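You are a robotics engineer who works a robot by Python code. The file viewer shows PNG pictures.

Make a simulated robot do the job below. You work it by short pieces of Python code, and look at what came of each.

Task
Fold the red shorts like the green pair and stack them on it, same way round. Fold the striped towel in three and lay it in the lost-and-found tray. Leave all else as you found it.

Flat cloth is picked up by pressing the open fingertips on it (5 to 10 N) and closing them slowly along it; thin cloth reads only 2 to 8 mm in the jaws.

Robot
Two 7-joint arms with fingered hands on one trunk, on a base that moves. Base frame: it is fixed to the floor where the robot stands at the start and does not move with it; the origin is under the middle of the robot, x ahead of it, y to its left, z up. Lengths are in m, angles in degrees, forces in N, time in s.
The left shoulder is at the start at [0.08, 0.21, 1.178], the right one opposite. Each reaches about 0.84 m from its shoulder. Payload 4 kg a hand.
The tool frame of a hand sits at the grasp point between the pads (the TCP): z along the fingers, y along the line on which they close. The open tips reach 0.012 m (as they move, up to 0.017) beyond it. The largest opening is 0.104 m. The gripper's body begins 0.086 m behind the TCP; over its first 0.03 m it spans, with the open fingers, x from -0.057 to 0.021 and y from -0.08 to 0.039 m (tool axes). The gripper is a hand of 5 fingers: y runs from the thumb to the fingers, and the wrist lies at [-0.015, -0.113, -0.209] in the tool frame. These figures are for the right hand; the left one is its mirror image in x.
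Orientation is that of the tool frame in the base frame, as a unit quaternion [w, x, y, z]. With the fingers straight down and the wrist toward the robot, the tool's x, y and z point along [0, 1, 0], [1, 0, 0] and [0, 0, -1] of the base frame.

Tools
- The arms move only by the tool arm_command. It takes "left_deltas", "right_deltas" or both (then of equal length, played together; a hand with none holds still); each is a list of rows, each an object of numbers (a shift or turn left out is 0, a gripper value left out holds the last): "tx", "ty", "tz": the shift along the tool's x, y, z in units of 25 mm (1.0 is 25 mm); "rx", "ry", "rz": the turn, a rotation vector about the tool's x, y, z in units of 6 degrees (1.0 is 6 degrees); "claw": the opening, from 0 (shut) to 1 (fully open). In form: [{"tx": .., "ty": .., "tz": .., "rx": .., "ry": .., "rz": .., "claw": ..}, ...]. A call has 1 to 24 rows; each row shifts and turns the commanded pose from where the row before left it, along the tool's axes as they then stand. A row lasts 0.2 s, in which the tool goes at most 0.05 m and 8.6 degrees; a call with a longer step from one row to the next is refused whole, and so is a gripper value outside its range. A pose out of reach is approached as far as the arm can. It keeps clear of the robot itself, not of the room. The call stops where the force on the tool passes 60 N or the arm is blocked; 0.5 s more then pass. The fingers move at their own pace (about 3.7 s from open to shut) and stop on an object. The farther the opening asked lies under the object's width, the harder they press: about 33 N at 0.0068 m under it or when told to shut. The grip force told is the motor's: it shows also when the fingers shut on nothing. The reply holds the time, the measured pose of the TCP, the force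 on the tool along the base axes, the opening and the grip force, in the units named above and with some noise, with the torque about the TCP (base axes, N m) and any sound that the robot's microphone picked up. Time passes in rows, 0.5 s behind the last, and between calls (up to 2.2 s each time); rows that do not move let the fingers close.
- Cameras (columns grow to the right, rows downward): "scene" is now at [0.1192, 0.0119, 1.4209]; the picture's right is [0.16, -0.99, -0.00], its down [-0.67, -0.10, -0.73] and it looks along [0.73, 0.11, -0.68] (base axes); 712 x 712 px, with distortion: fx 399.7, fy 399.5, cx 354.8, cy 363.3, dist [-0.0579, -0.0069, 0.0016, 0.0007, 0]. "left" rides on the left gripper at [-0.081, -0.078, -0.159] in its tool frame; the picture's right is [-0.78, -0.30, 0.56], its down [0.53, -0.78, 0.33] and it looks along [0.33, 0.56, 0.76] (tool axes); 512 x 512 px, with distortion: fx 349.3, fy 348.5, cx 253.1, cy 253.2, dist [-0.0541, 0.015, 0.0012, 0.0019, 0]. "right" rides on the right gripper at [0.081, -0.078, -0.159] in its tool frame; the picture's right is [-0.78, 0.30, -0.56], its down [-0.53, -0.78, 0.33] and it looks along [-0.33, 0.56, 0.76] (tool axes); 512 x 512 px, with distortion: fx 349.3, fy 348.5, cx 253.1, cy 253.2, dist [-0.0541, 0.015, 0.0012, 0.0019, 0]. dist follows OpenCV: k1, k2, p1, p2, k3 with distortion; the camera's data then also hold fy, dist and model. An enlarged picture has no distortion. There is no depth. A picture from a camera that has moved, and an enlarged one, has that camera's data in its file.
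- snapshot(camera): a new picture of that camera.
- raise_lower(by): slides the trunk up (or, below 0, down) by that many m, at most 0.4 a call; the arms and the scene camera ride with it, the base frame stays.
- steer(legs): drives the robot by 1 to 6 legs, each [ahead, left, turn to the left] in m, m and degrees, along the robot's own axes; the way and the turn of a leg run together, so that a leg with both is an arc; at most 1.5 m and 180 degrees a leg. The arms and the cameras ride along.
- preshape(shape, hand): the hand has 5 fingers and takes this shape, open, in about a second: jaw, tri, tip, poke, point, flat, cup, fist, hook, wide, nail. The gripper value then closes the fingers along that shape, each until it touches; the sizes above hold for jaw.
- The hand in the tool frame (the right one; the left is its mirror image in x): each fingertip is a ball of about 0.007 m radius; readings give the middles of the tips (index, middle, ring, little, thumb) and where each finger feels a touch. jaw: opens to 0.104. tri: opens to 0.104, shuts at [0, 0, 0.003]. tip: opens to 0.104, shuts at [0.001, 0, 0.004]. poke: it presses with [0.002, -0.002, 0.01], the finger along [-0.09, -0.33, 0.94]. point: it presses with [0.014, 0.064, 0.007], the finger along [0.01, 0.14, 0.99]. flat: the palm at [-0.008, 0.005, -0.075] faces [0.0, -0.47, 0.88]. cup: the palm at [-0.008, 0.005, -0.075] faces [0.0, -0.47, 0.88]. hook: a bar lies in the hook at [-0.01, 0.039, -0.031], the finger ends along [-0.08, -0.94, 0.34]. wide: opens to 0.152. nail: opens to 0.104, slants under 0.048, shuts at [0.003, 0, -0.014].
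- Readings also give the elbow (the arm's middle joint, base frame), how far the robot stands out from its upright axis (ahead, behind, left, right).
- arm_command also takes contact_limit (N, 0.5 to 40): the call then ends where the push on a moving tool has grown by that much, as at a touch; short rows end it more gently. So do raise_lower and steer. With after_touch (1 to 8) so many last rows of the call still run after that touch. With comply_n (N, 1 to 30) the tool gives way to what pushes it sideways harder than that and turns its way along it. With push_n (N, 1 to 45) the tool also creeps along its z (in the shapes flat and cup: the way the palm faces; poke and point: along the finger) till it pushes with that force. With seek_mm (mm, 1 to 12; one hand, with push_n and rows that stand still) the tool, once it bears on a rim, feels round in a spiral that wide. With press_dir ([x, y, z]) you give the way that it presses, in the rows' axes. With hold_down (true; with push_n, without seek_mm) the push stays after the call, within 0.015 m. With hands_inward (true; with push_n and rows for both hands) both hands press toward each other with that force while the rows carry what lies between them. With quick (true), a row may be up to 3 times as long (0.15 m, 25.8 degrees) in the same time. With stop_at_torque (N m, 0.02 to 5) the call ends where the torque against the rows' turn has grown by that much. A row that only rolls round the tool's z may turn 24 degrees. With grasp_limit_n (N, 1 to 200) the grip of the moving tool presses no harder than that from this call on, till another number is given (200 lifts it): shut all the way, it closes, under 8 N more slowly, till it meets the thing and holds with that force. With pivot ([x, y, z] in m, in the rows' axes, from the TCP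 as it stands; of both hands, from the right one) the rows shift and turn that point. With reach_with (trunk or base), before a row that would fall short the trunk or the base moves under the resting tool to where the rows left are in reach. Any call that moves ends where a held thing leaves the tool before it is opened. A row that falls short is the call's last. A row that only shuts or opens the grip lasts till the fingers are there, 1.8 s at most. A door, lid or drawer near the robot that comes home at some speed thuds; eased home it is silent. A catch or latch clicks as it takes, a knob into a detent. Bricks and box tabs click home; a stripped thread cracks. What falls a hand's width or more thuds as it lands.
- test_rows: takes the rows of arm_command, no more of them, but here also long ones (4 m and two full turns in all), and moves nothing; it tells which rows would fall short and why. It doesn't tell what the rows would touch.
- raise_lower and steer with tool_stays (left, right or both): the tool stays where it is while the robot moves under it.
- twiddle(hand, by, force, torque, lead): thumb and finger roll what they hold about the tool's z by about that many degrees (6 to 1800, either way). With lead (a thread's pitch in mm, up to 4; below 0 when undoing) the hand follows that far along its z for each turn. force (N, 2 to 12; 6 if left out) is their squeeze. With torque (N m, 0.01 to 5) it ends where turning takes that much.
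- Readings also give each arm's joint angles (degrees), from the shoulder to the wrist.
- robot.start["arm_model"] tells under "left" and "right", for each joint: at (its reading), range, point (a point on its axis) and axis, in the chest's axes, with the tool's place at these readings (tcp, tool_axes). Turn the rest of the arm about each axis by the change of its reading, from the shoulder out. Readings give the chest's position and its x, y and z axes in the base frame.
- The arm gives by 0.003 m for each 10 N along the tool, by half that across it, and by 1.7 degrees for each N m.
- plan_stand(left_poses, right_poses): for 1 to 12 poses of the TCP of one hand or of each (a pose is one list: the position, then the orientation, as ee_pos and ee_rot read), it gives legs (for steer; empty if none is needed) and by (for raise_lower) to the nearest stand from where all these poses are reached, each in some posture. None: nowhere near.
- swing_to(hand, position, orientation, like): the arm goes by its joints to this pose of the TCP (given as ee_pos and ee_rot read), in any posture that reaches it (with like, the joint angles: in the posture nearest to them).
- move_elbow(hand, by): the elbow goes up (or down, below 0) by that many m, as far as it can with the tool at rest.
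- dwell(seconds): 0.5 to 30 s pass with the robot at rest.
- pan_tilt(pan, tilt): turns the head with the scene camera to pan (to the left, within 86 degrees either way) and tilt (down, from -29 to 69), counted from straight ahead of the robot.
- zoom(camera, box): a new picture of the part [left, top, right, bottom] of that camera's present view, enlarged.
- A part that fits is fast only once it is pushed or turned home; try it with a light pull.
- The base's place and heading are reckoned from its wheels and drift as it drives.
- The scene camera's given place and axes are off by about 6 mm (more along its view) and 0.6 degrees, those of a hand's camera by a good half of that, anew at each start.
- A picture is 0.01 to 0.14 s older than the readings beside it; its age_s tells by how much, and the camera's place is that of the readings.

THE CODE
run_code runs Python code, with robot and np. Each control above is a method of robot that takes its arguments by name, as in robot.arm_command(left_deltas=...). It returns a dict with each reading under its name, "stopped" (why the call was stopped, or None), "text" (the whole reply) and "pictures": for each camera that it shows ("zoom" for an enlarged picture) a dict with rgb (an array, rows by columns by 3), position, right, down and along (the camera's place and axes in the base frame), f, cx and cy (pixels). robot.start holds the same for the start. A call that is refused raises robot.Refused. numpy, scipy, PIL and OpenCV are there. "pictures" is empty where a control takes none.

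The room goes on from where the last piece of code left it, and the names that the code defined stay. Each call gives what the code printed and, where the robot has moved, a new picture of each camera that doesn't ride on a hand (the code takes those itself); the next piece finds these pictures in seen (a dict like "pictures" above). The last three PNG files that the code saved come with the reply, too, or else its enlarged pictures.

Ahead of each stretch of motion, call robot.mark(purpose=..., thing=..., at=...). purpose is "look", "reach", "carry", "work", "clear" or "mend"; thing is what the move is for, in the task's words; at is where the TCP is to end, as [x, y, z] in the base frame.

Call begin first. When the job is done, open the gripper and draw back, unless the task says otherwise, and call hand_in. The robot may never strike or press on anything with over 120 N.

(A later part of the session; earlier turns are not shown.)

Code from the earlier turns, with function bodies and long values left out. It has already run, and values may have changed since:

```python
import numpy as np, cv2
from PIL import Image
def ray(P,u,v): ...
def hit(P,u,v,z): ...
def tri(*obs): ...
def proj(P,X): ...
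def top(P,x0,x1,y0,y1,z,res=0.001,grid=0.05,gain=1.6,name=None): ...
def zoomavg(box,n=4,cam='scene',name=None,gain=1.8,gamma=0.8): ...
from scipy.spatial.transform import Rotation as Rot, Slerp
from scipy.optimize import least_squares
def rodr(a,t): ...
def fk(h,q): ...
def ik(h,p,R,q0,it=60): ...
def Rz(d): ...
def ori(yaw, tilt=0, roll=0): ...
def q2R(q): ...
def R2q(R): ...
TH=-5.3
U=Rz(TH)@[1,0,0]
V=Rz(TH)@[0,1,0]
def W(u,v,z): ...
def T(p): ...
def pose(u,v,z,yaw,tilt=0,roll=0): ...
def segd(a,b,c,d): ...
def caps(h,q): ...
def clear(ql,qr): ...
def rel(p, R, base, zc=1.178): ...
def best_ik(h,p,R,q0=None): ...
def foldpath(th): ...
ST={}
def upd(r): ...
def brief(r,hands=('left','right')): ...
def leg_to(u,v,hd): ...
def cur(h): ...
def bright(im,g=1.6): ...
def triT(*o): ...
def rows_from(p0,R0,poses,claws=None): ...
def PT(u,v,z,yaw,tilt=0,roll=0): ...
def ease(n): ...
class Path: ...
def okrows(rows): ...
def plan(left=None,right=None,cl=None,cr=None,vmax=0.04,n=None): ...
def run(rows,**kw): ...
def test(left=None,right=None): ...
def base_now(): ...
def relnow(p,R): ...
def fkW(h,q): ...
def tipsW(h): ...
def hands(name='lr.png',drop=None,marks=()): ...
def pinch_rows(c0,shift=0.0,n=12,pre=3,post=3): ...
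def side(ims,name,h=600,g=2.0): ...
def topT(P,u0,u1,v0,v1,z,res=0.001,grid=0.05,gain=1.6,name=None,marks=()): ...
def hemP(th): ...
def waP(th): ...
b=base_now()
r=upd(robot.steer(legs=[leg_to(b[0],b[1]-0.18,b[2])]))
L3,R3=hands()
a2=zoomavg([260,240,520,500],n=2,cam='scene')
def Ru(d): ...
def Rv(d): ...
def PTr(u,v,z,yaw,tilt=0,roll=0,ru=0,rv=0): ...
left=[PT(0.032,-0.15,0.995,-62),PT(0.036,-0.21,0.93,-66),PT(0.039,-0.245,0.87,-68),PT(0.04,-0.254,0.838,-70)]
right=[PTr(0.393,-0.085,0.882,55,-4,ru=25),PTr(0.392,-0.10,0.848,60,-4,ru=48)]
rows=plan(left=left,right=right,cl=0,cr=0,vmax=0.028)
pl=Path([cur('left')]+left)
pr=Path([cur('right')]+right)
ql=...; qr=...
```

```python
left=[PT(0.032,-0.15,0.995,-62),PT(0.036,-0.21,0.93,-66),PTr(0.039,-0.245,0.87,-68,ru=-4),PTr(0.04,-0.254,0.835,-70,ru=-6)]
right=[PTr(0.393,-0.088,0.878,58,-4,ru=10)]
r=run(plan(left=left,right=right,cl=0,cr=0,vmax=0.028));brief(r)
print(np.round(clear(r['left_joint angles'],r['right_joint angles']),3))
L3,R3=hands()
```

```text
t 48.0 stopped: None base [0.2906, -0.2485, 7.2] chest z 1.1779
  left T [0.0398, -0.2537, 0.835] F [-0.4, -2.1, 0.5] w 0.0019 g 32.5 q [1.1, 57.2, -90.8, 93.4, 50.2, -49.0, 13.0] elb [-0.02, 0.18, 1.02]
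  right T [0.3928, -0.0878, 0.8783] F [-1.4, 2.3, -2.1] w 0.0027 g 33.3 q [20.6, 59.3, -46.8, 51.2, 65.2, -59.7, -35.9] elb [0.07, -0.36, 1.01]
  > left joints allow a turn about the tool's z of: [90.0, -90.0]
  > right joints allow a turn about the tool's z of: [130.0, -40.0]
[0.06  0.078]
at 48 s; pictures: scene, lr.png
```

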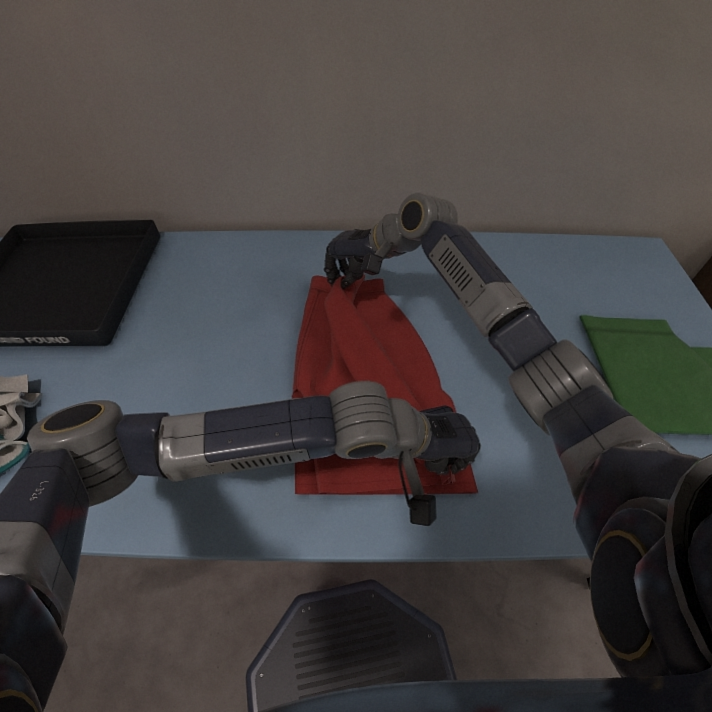

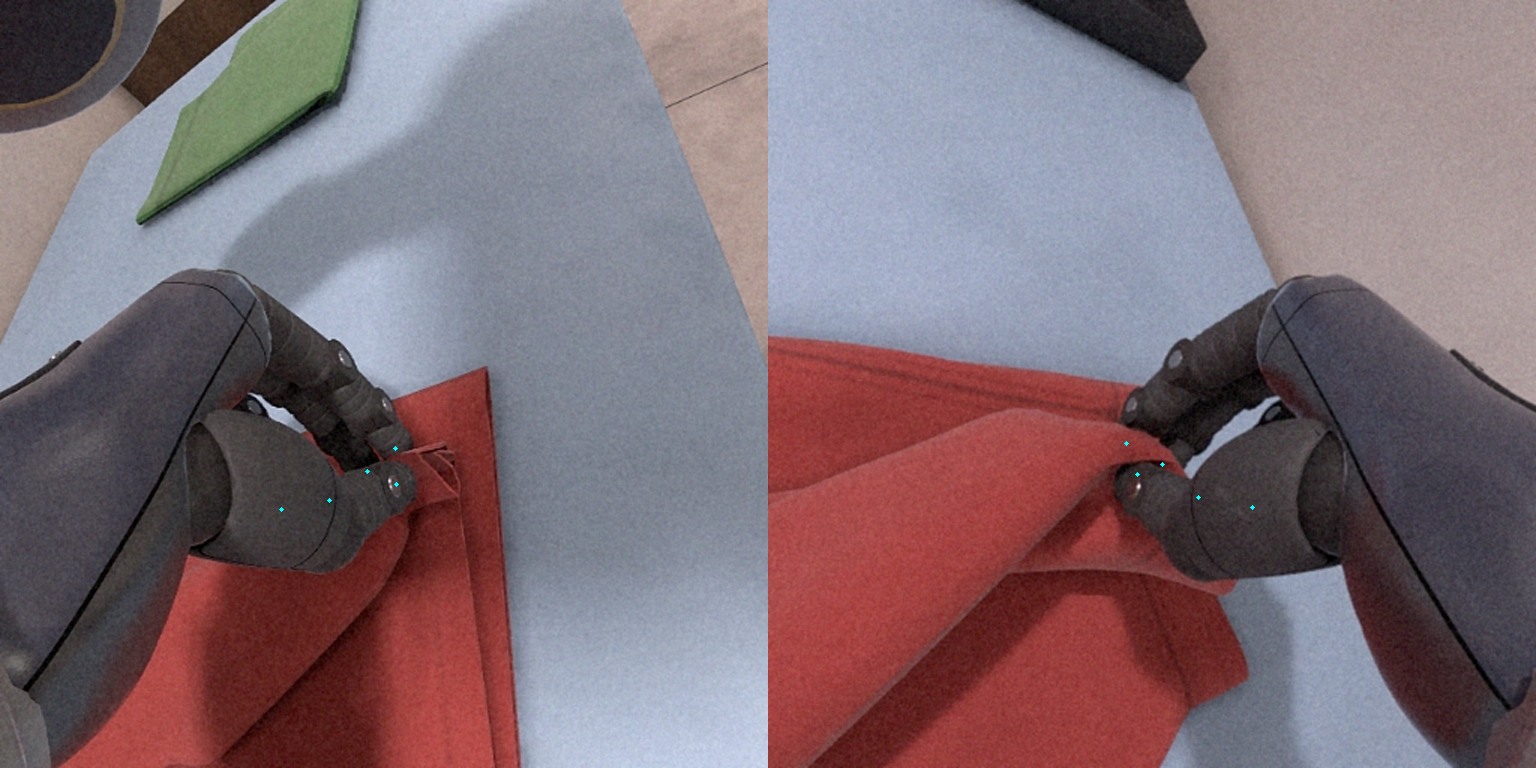

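```python
a2=zoomavg([260,240,520,500],n=3,cam='scene',name='z.png',gain=2)
gl=zoomavg([80,0,250,170],n=4,cam='left',name='g1.png',gain=1.3)
gs=zoomavg([560,295,712,447],n=3,cam='scene',name='g2.png',gain=2)
```

```text
at 48 s; pictures: z.png, g1.png, g2.png
```

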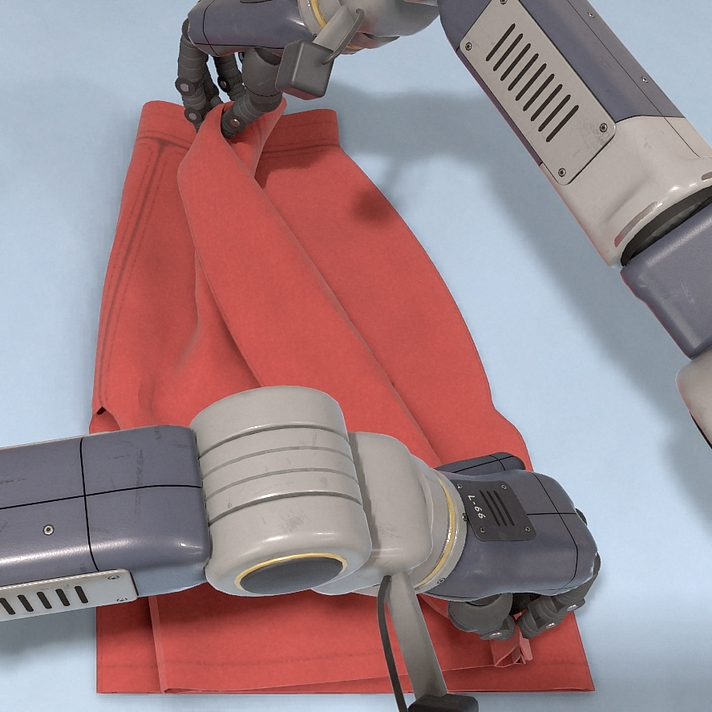

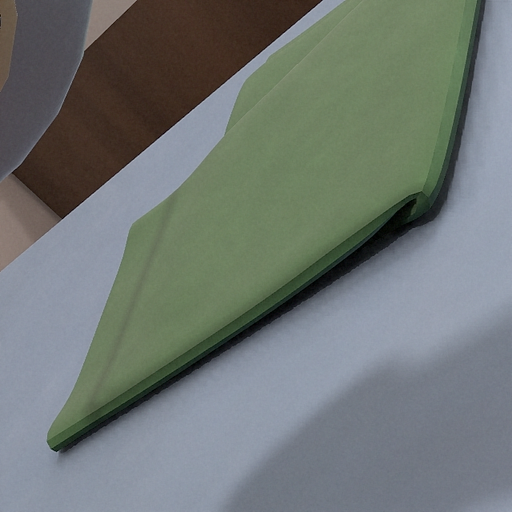

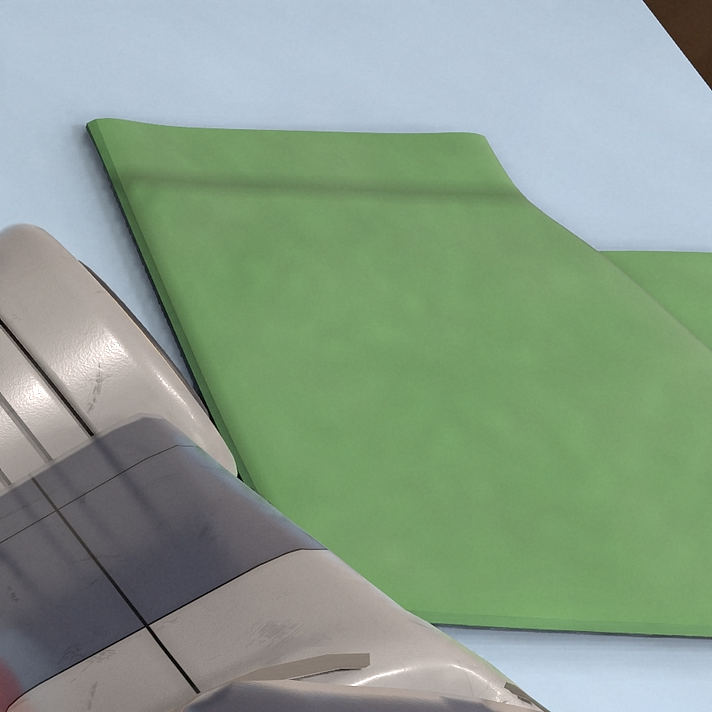

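```python
robot.mark(purpose='mend',thing='red shorts: lay the top leg square on the other',at=W(0.036,-0.22,0.835).tolist())
left=[PT(0.036,-0.20,0.93,-66),PT(0.032,-0.11,1.02,-62),PT(0.028,-0.025,1.066,-60)]
r=run(plan(left=left,cl=0,vmax=0.035));brief(r,['left'])
L3,R3=hands()
```

```text
t 51.1 stopped: None base [0.2906, -0.2485, 7.2] chest z 1.1777
  left T [0.0282, -0.0246, 1.065] F [2.2, -3.7, -3.4] w 0.0019 g 33.3 q [35.5, 79.4, -57.5, 120.2, 90.3, -86.4, 9.7] elb [-0.08, 0.33, 1.11]
  > left joints allow a turn about the tool's z of: [130.0, -90.0]
at 51 s; pictures: scene, lr.png
```

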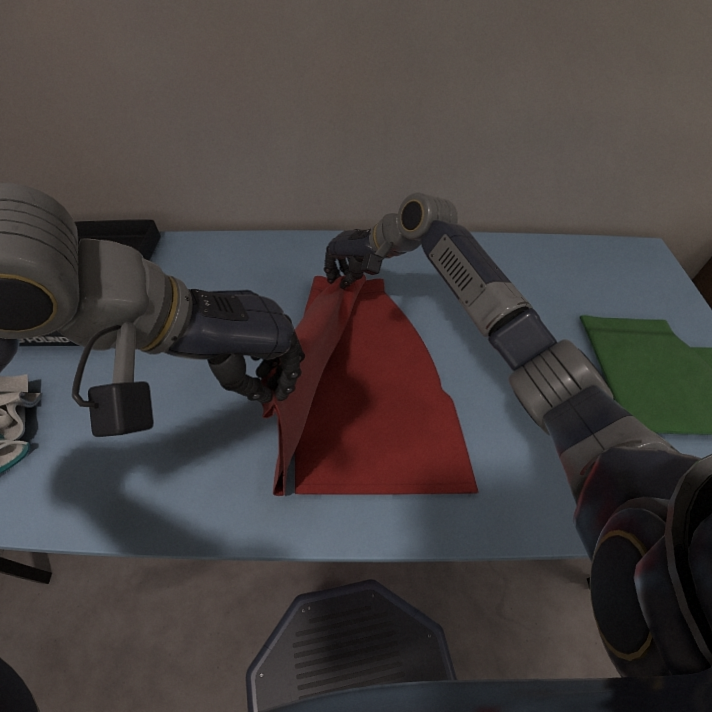

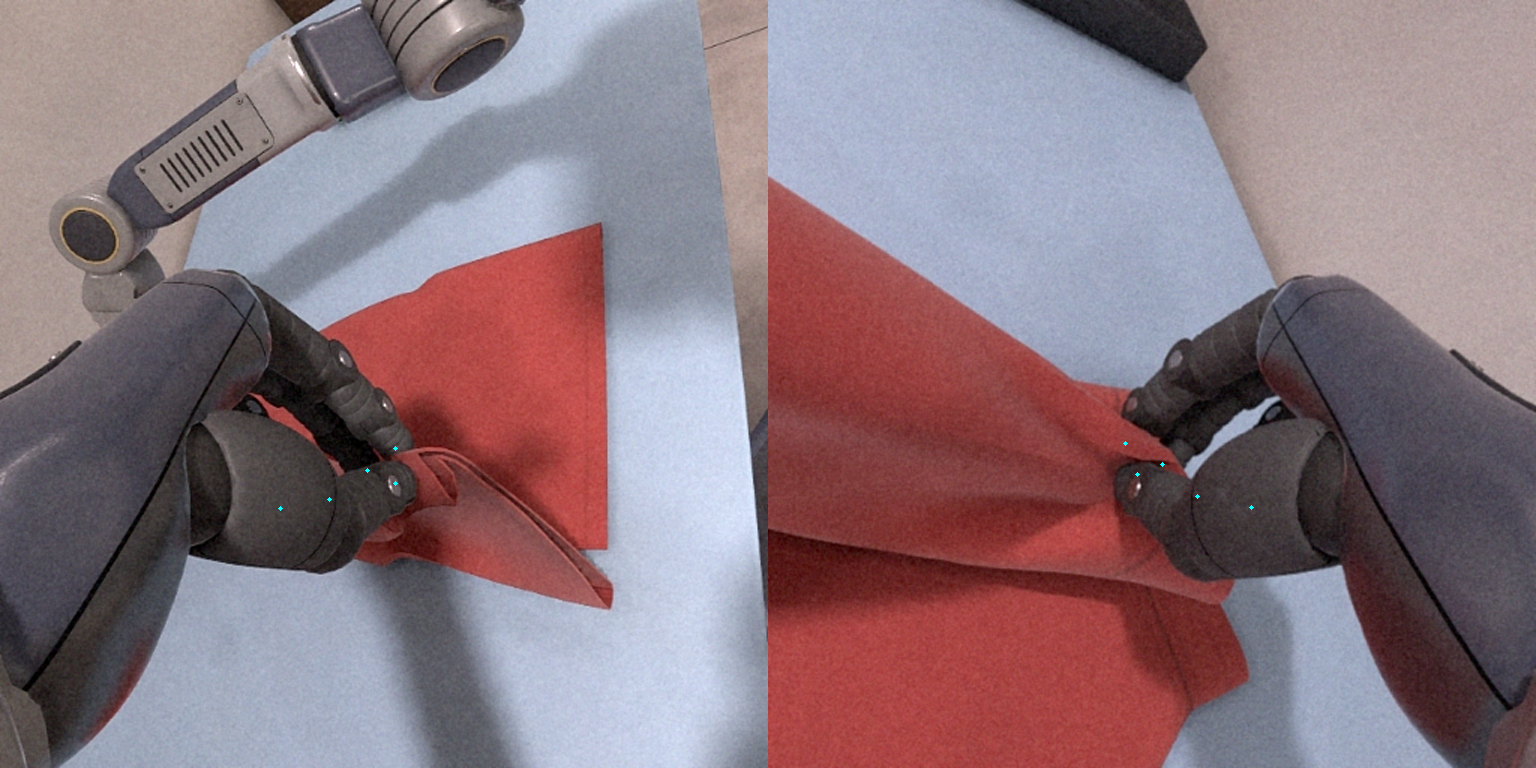

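```python
left=[PT(0.029,-0.07,1.04,-60),PT(0.031,-0.135,0.975,-62),PT(0.033,-0.185,0.905,-66),PTr(0.034,-0.213,0.86,-68,ru=0),PTr(0.035,-0.222,0.832,-70,ru=4)]
r=run(plan(left=left,cl=0,vmax=0.03));brief(r,['left'])
print(np.round(clear(r['left_joint angles'],r['right_joint angles']),3))
L3,R3=hands()
a2=zoomavg([260,250,520,510],n=2,cam='scene',name='z.png',gain=2)
```

```text
t 55.7 stopped: None base [0.2906, -0.2485, 7.2] chest z 1.1775
  left T [0.0348, -0.2209, 0.831] F [0.1, -2.7, -0.4] w 0.0019 g 32.5 q [0.0, 61.5, -91.9, 95.2, 51.4, -59.1, 15.6] elb [-0.01, 0.18, 1.03]
  > left joints allow a turn about the tool's z of: [90.0, -100.0]
[0.074 0.072]
at 56 s; pictures: scene, lr.png, z.png
```

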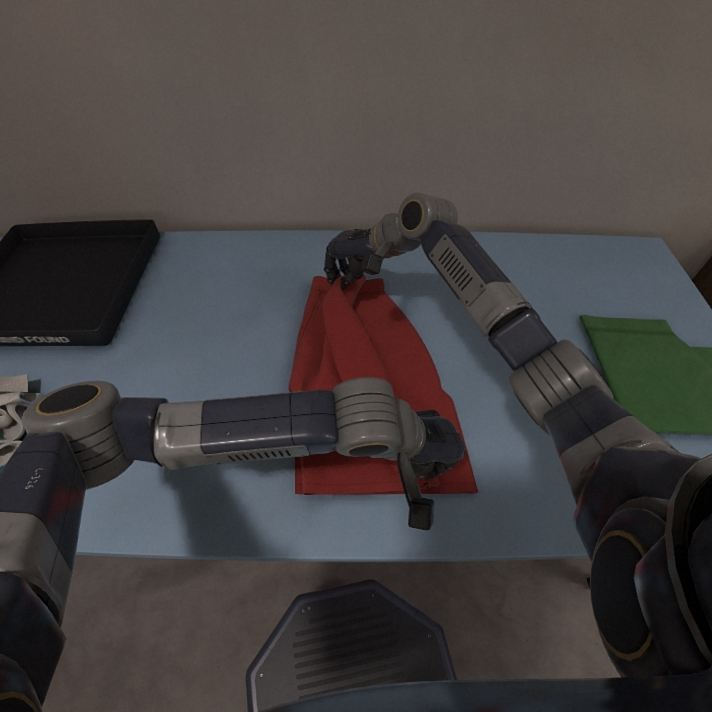

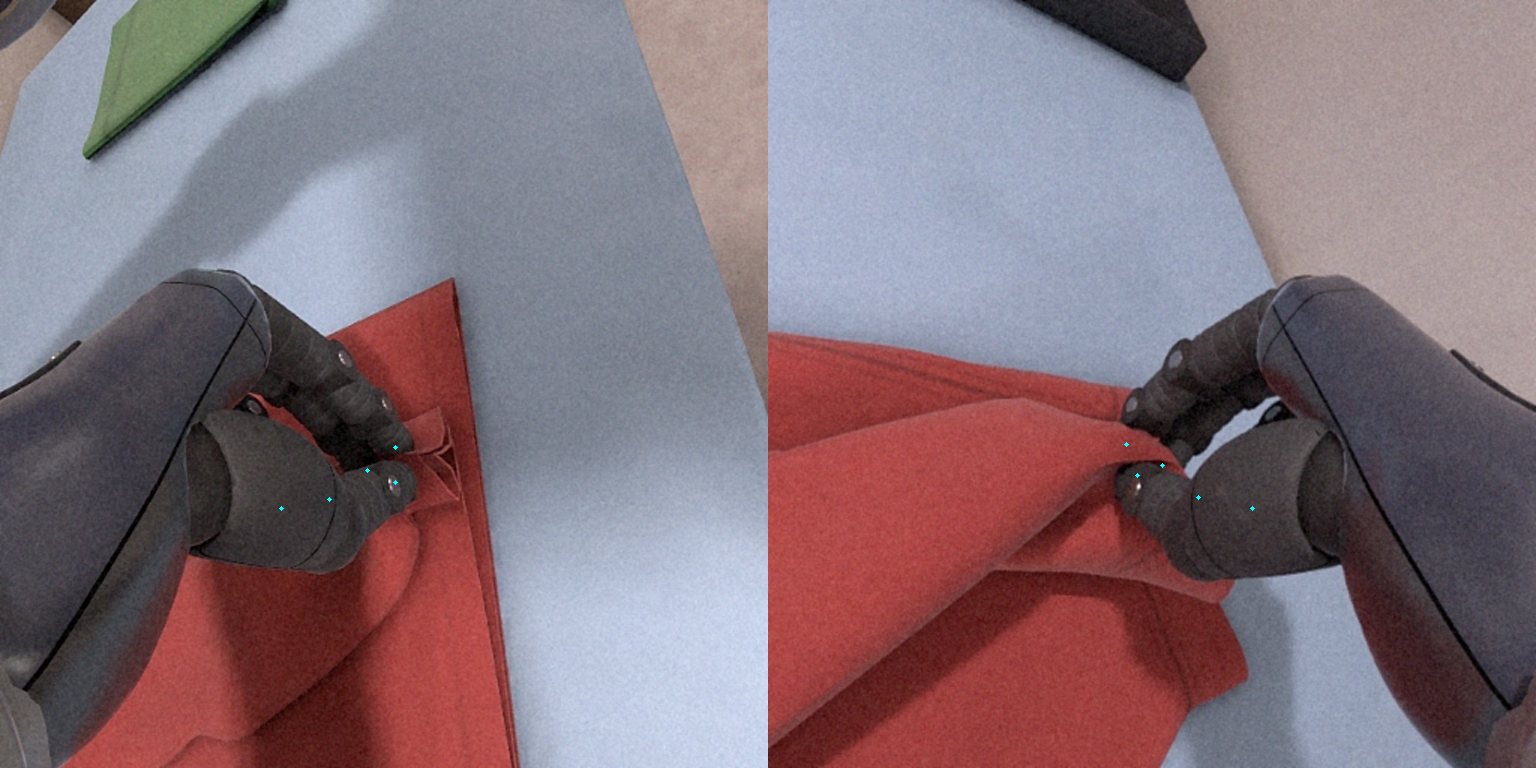

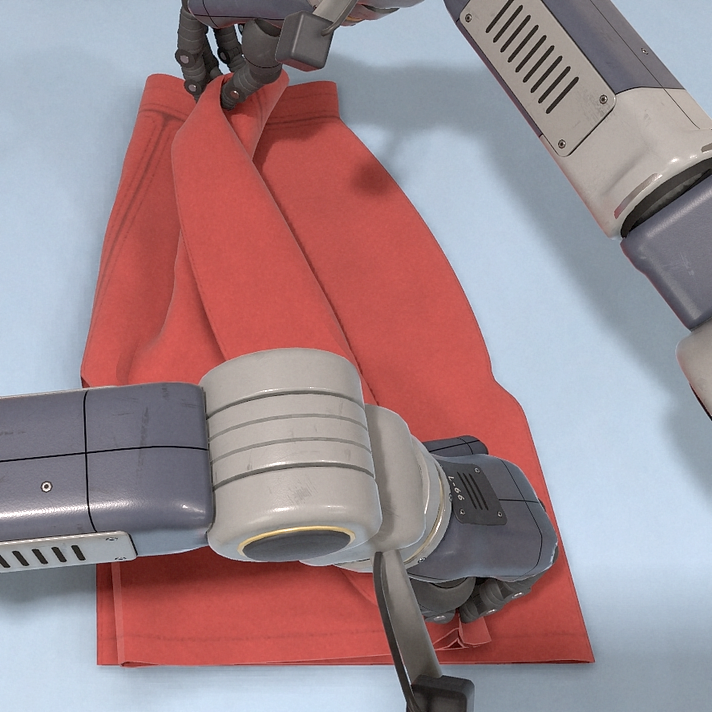

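```python
robot.mark(purpose='clear',thing='red shorts: hem corner',at=W(0.14,0.03,0.90).tolist())
r=upd(robot.arm_command(left_deltas=[dict(claw=0.3)]))
r=run(plan(left=[PT(0.035,-0.225,0.885,-68),PT(0.07,-0.12,0.94,-50),PT(0.15,0.04,0.90,-20)],cl=0.6,vmax=0.04));brief(r)
L3,R3=hands()
a2=zoomavg([260,250,520,510],n=2,cam='scene',name='z.png',gain=2)
```

```text
t 59.5 stopped: None base [0.2906, -0.2485, 7.2] chest z 1.177
  left T [0.1496, 0.0405, 0.8995] F [1.0, -4.1, -0.9] w 0.0608 g 0.1 q [42.4, 62.3, -85.1, 108.5, 46.3, -70.6, 31.0] elb [-0.13, 0.33, 1.04]
  right T [0.3926, -0.0871, 0.8784] F [-1.1, 2.0, -1.1] w 0.0027 g 32.9 q [20.6, 59.3, -46.8, 51.3, 65.2, -59.8, -35.8] elb [0.07, -0.36, 1.01]
  > left joints allow a turn about the tool's z of: [190.0, -140.0]
at 60 s; pictures: scene, lr.png, z.png
```

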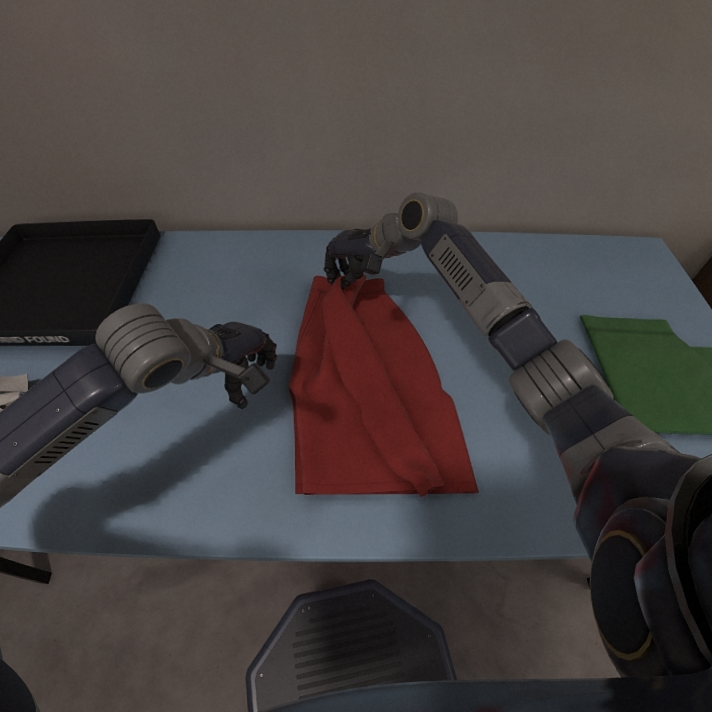

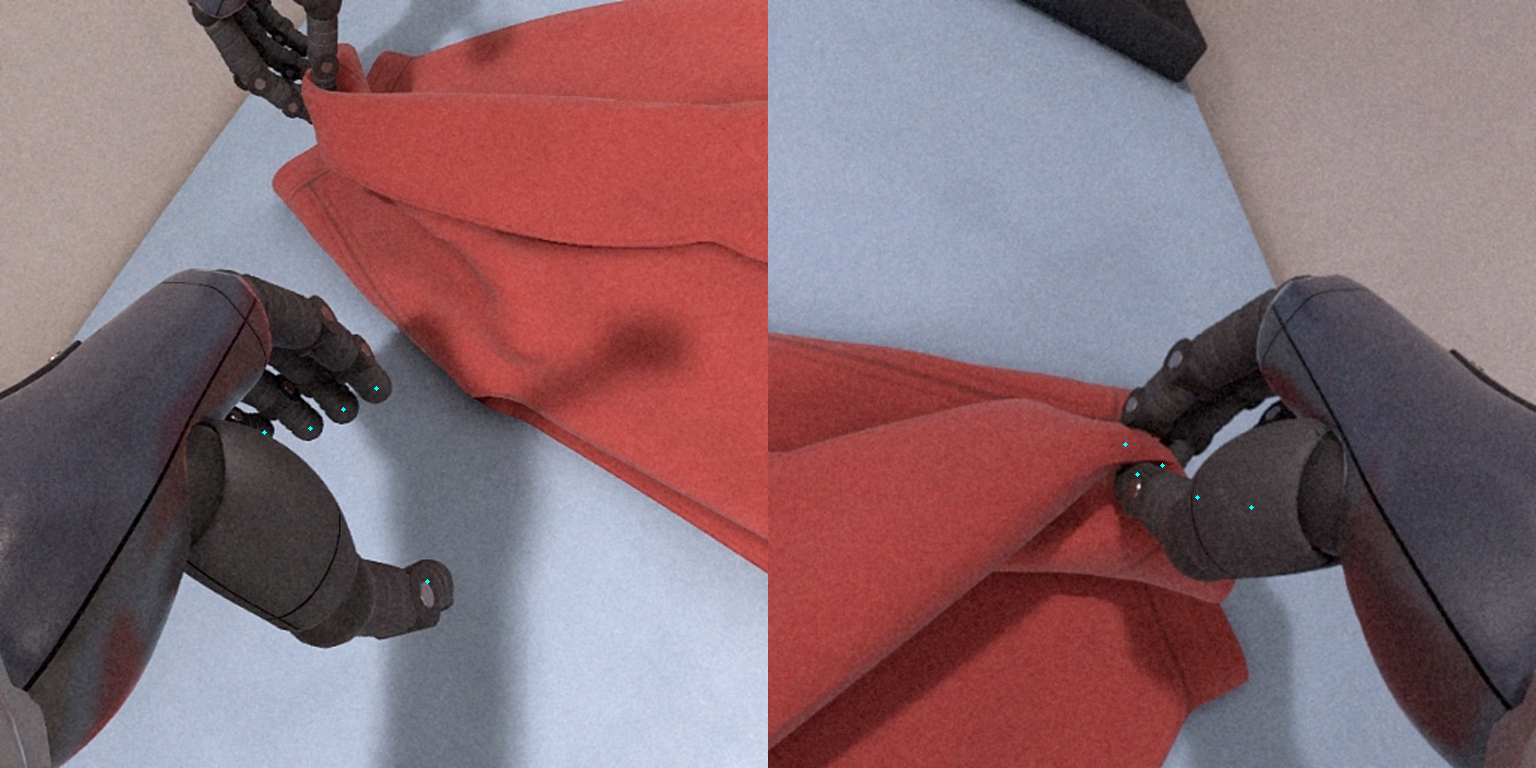

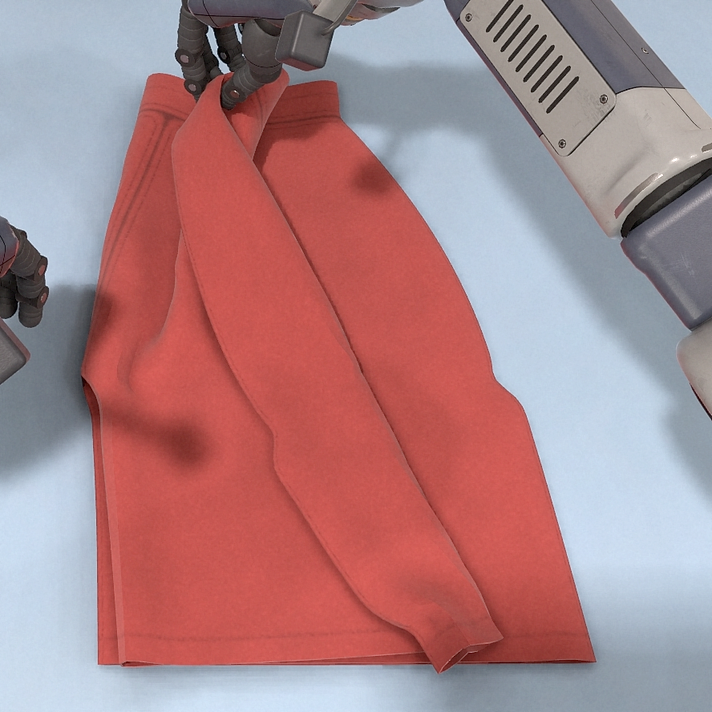

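```python
robot.mark(purpose='work',thing='red shorts: set the waist corner down',at=W(0.392,-0.102,0.848).tolist())
r=run(plan(right=[PTr(0.392,-0.098,0.862,60,-4,ru=30),PTr(0.392,-0.103,0.846,60,-4,ru=44)],cr=0,vmax=0.02));brief(r,['right'])
a2=zoomavg([270,230,430,390],n=2,cam='scene',gain=2)
a3=zoomavg([150,0,350,200],n=2,cam='left',gain=2)
side([a2['rgb'],a3['rgb']],'z.png',h=712,g=1.8)
```

```text
t 61.4 stopped: None base [0.2906, -0.2485, 7.2] chest z 1.177
  right T [0.3925, -0.1032, 0.8463] F [2.1, 3.7, 0.6] w 0.0027 g 33.2 q [20.4, 49.6, -24.3, 31.8, 98.7, -62.9, -77.4] elb [0.04, -0.35, 0.97]
  > right joints allow a turn about the tool's z of: [160.0, -10.0]
at 61 s; pictures: scene, z.png
```

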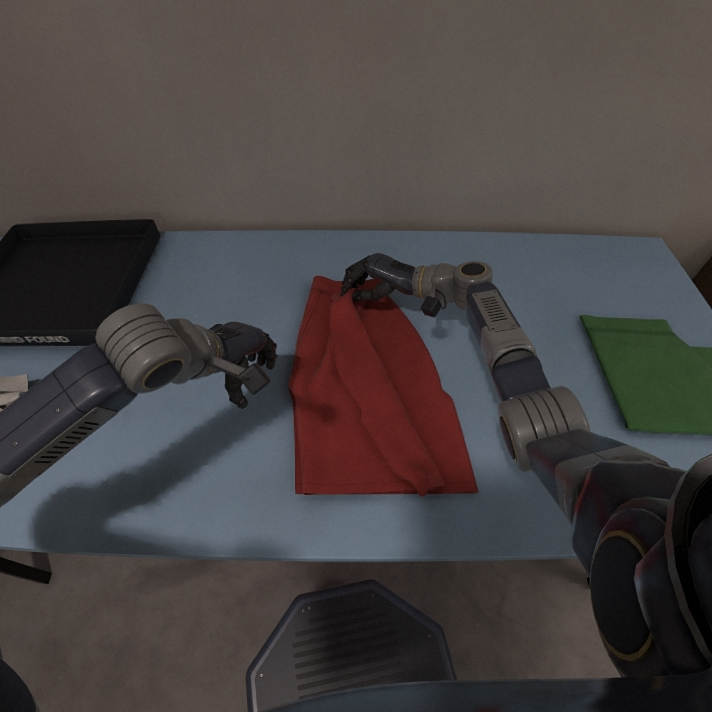

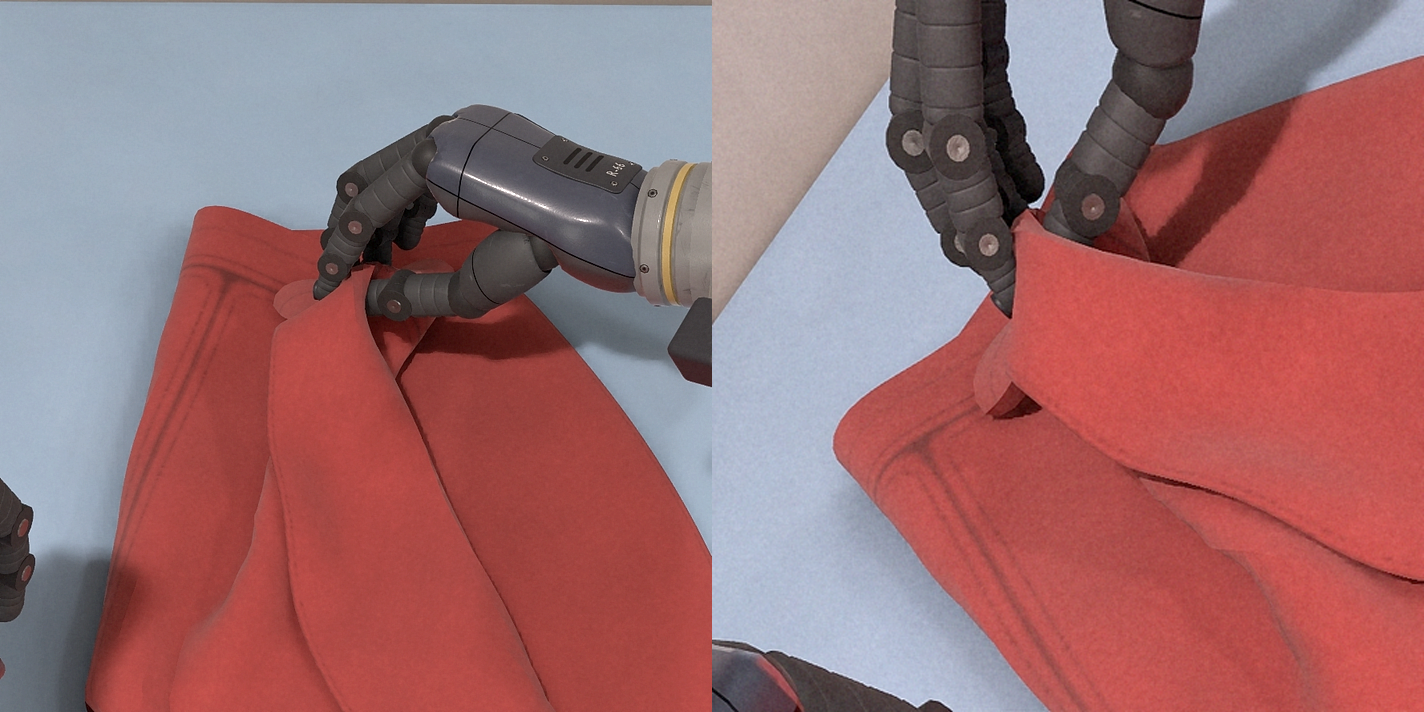

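```python
robot.mark(purpose='clear',thing='red shorts: waist corner',at=W(0.36,-0.2,0.92).tolist())
r=upd(robot.arm_command(right_deltas=[dict(claw=0.25)]))
r=run(plan(right=[PTr(0.388,-0.15,0.875,58,-4,ru=38),PTr(0.36,-0.20,0.92,35,-2,ru=10)],cr=0.25,vmax=0.03));brief(r,['right'])
a2=zoomavg([270,240,470,440],n=2,cam='scene',gain=2)
a3=zoomavg([150,0,410,260],n=2,cam='left',gain=2)
side([a2['rgb'],a3['rgb']],'z.png',h=712,g=1.8)
L3,R3=hands()
```

```text
t 64.7 stopped: None base [0.2906, -0.2485, 7.2] chest z 1.1768
  right T [0.3595, -0.2007, 0.9193] F [1.6, 1.1, -1.5] w 0.0275 g 0.2 q [39.2, 53.0, -47.4, 76.1, 52.6, -70.8, -8.7] elb [0.02, -0.43, 0.99]
  > right joints allow a turn about the tool's z of: [150.0, -80.0]
at 65 s; pictures: scene, z.png, lr.png
```

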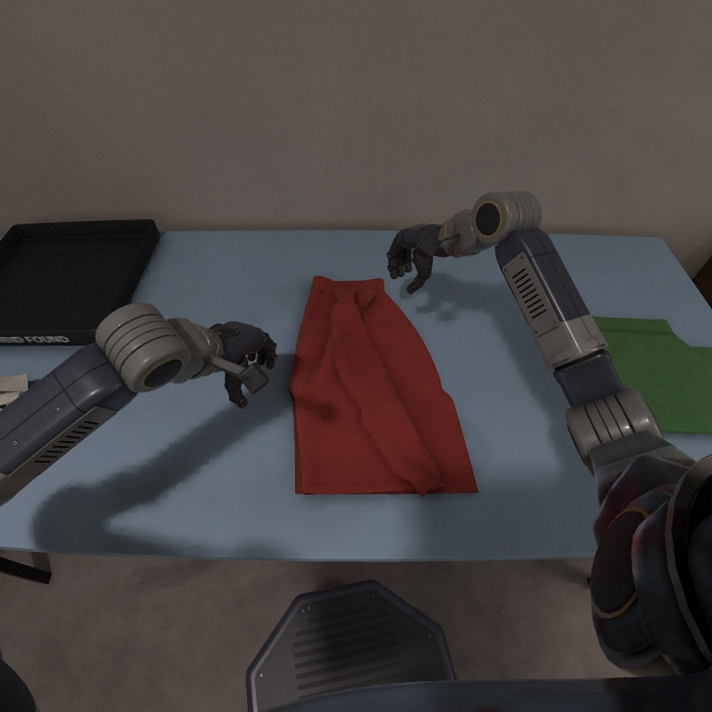

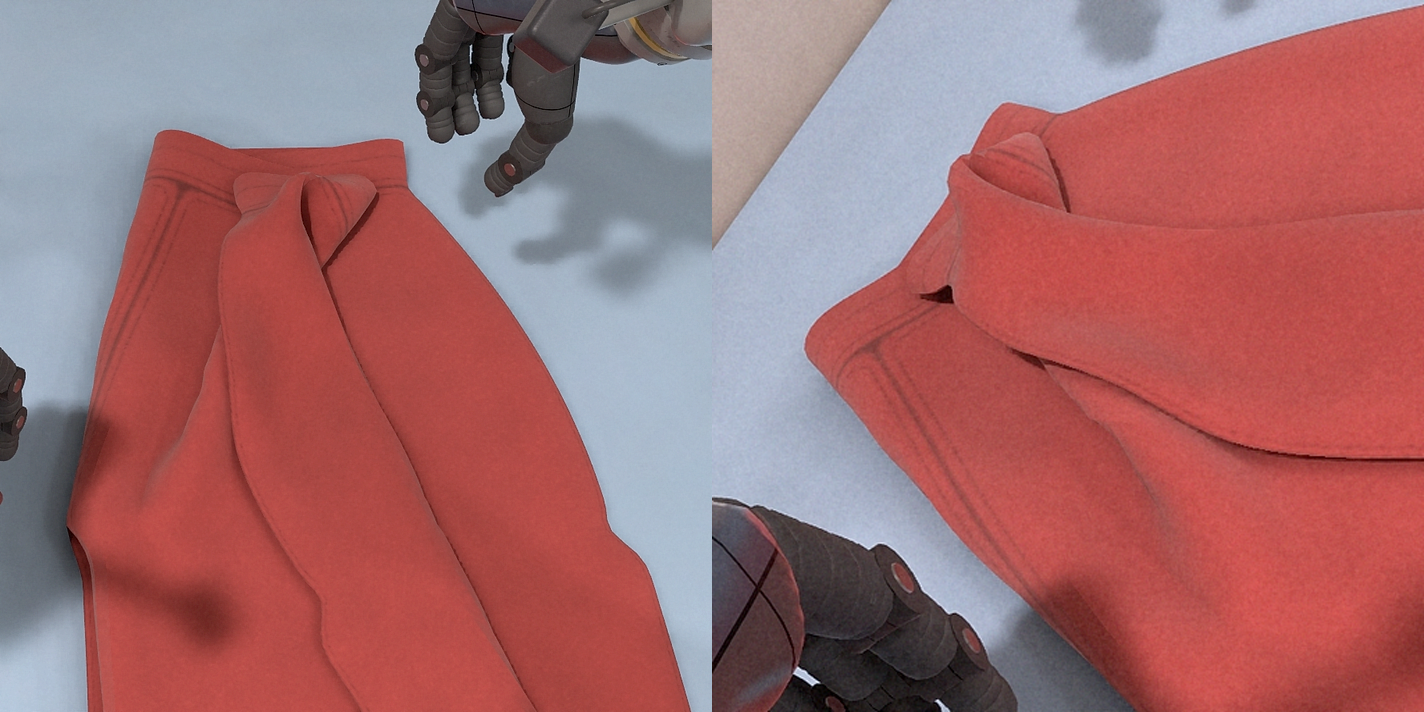

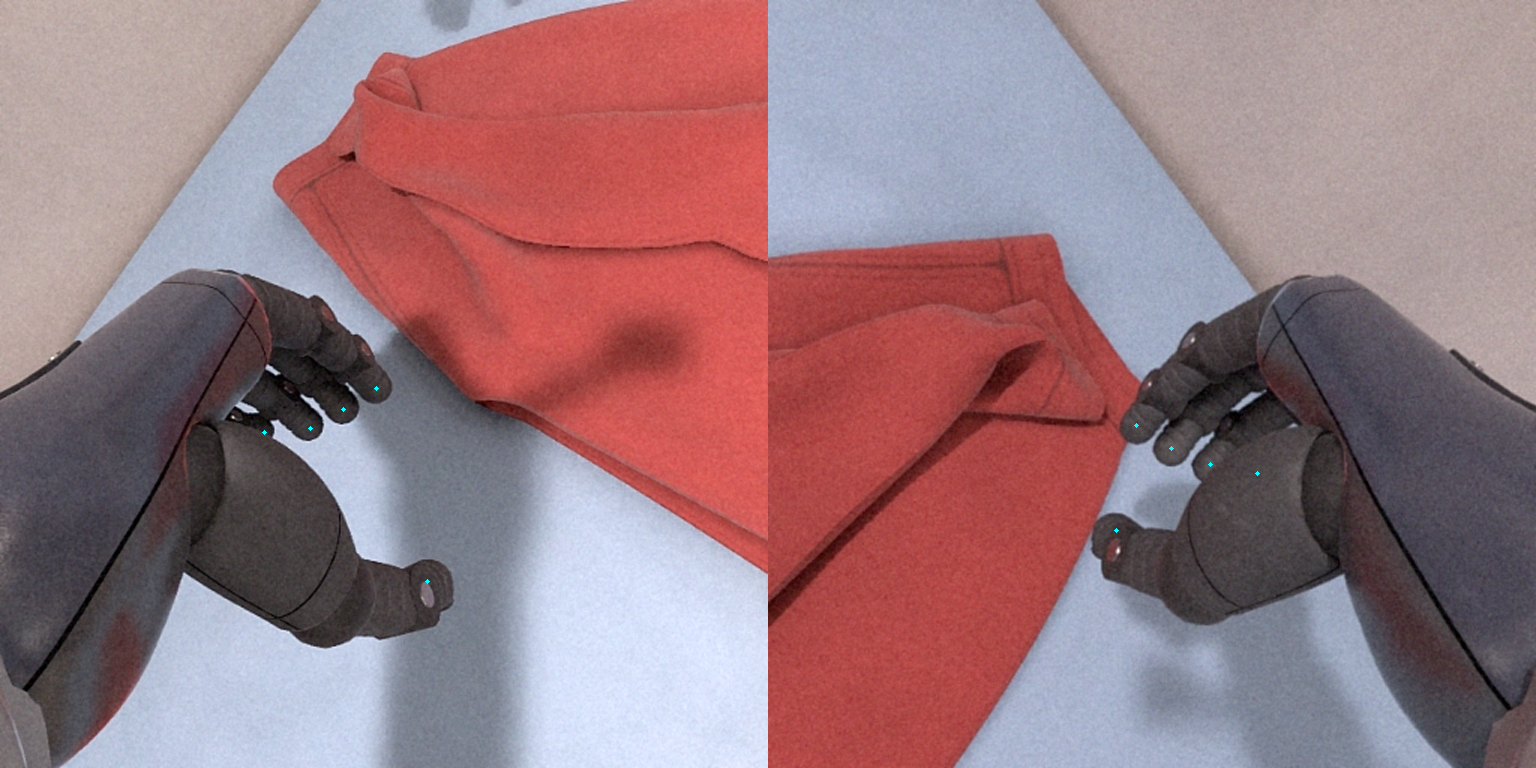

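```python
ims=[];CAL=[]
for h in('left','right'):
    c=proj(seen['scene'],tipsW(h).mean(0));box=[int(c[0]-50),int(c[1]-55),int(c[0]+50),int(c[1]+45)]
    Z=zoomavg(box,n=3);im=bright(Z['rgb'],2.6).copy()
    for t in tipsW(h):
        uv=proj(Z,t);rad=0.007*Z['f']/np.linalg.norm(t-Z['position'])
        cv2.circle(im,tuple(np.round(uv).astype(int)),int(rad),(0,255,255),1);print(h,uv.round(1))
    ims.append(im);CAL.append((Z,tipsW(h)))
Image.fromarray(np.hstack(ims)).save('z.png')
```

```text
left [479.2 380.4]
left [411. 357.]
left [342.6 328.7]
left [280.4 269.4]
left [277.9 645.7]
right [270.  417.9]
right [322.5 397.4]
right [374.3 363.6]
right [426.  310.4]
right [386.8 508.5]
at 65 s; pictures: z.png
```

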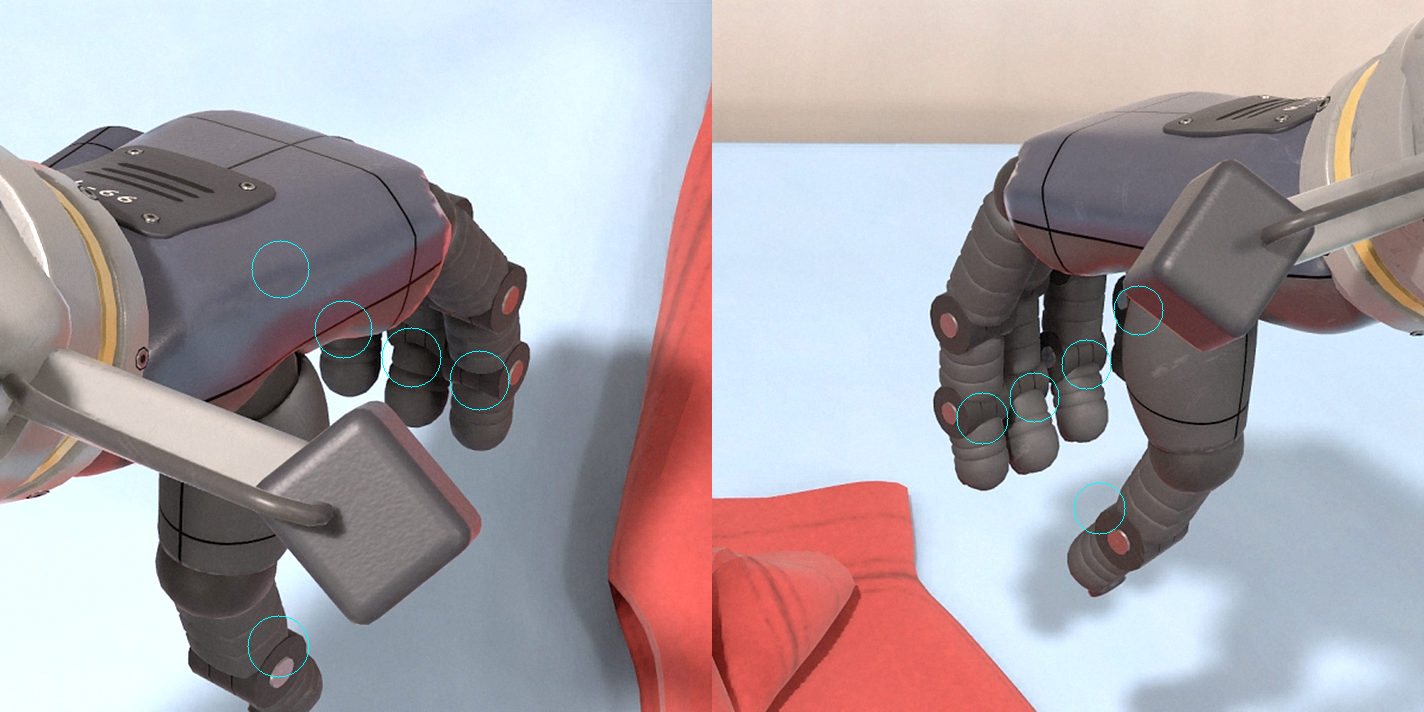

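```python
OBS=[(CAL[0][0],CAL[0][1][i],uv) for i,uv in enumerate([(481,419),(415,397),(349,367)])]+[(CAL[1][0],CAL[1][1][i],uv) for i,uv in enumerate([(269,462),(321,446),(371,415)])]
def corr(P,x=None):
    x=CX if x is None else x
    if P.get('fixed'):return P
    M=np.array([P['right'],P['down'],P['along']]).T;Q=dict(P)
    M2=M@Rot.from_rotvec(np.radians(x[:3])).as_matrix()
    Q['right'],Q['down'],Q['along']=M2.T;Q['position']=np.array(P['position'])+M@(np.array(x[3:])*0.001);Q['fixed']=True
    return Q
def fitcam():
    def f(x):
        e=[(proj(corr(P,x),X)-uv)/P['f']*np.linalg.norm(X-P['position'])/0.001 for P,X,uv in OBS]
        return np.r_[np.ravel(e),x[:3]/0.5,x[3:5]/4,x[5]/7]
    s=least_squares(f,np.zeros(6));print(s.x.round(2),np.abs(s.fun[:-6]).max().round(2));return s.x
CX=fitcam()
def zs(box,n=2,name=None,gain=2):return corr(zoomavg(box,n=n,name=name,gain=gain))
def snap():return corr(robot.snapshot(camera='scene')['pictures']['scene'])
a2c=zs([260,250,520,510],n=3)
Image.fromarray(np.hstack([topT(a2c,-0.04,0.54,-0.34,0.06,0.815,res=0.0007,gain=2),topT(L3,-0.04,0.54,-0.34,0.06,0.815,res=0.0007,gain=1.3),topT(R3,-0.04,0.54,-0.34,0.06,0.815,res=0.0007,gain=1.3)])).save('t.png')
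a2=corr(a2)
print('band flap tip',triT((a2,236,180),(a3,922-712,292),(R3,(1031-768)/1.5,300/1.5)))
print('ridge top',triT((a2,306,174),(a3,962-712,158),(R3,(1030-768)/1.5,325/1.5)))
print('band crease',triT((a2,376,184),(a3,1035-712,135),(R3,(1105-768)/1.5,415/1.5)))
print('band fold L',triT((a2,160,131),(a3,808-712,345),(R3,(1052-768)/1.5,235/1.5)))
print('notch',triT((a2,320,595),(L3,710/1.5,241/1.5)))
```

```text
[ 0.64  0.03 -0.24 -0.05 -2.35 -5.15] 0.88
band flap tip ([0.449, -0.0627, 0.7769], [0.0256, 0.0387, 0.018])
ridge top ([0.3856, -0.114, 0.8528], [0.0162, 0.0304, 0.016])
band crease ([0.4212, -0.1635, 0.8062], [0.0218, 0.0417, 0.02])
band fold L ([0.5285, 0.006, 0.7555], [0.0277, 0.0285, 0.0143])
notch ([0.15, -0.1227, 0.8217], [0.0012, 0.0012])
at 65 s; pictures: t.png
```

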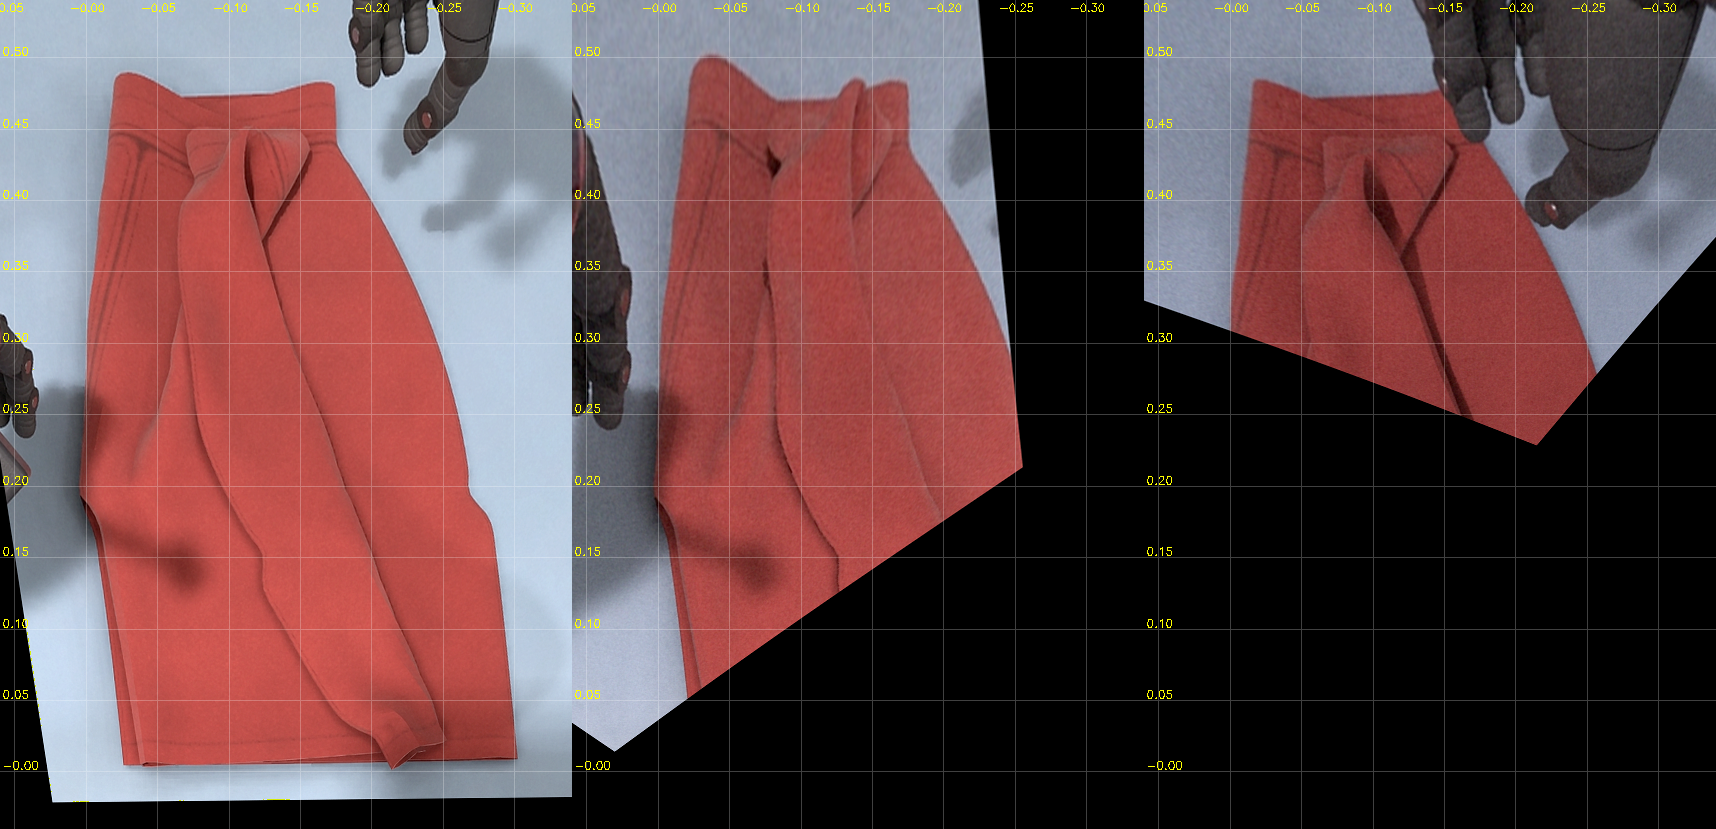

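```python
def byTip(u,v,zb,R,tip):
    return W(u,v,zb+0.007)-R@np.array(tip),R
Rs=ori(70+TH,-3,12);tipM=[-0.011,0.0485,0.004]   # middle fingertip at claw 0.8
robot.mark(purpose='work',thing='red shorts: stroke the turned-back hip edge flat',at=byTip(0.345,-0.265,0.813,Rs,tipM)[0].tolist())
rows=plan(right=[byTip(0.305,-0.075,0.885,Rs,tipM),byTip(0.295,-0.04,0.85,Rs,tipM),byTip(0.295,-0.042,0.813,Rs,tipM)],cr=0.8,vmax=0.03)
r=run(rows);brief(r,['right']);print([T(t).round(3).tolist() for t in tipsW('right')])
r=run(plan(right=[byTip(0.315,-0.14,0.813,Rs,tipM)],vmax=0.018));brief(r,['right'])
L3,R3=hands()
a2=zs([260,250,520,510],name='z.png')
```

```text
t 67.3 stopped: None base [0.2906, -0.2485, 7.2] chest z 1.178
  right T [0.2677, -0.0825, 0.8331] F [-0.2, 1.6, 1.7] w 0.0837 g 0.0 q [22.3, 54.2, -60.3, 70.5, 53.7, -76.6, -25.4] elb [0.05, -0.37, 0.99]
  > right joints allow a turn about the tool's z of: [90.0, -70.0]
[[0.278, -0.036, 0.819], [0.294, -0.042, 0.82], [0.31, -0.046, 0.823], [0.324, -0.049, 0.84], [0.251, -0.129, 0.841]]
t 70.1 stopped: None base [0.2906, -0.2485, 7.2] chest z 1.1769
  right T [0.2894, -0.1802, 0.8338] F [-2.2, 2.4, 1.8] w 0.0851 g 0.0 q [35.2, 53.3, -59.2, 71.8, 57.7, -79.9, -38.0] elb [0.03, -0.42, 0.99]
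  > right joints allow a turn about the tool's z of: [130.0, -70.0]
at 70 s; pictures: scene, lr.png, z.png
```

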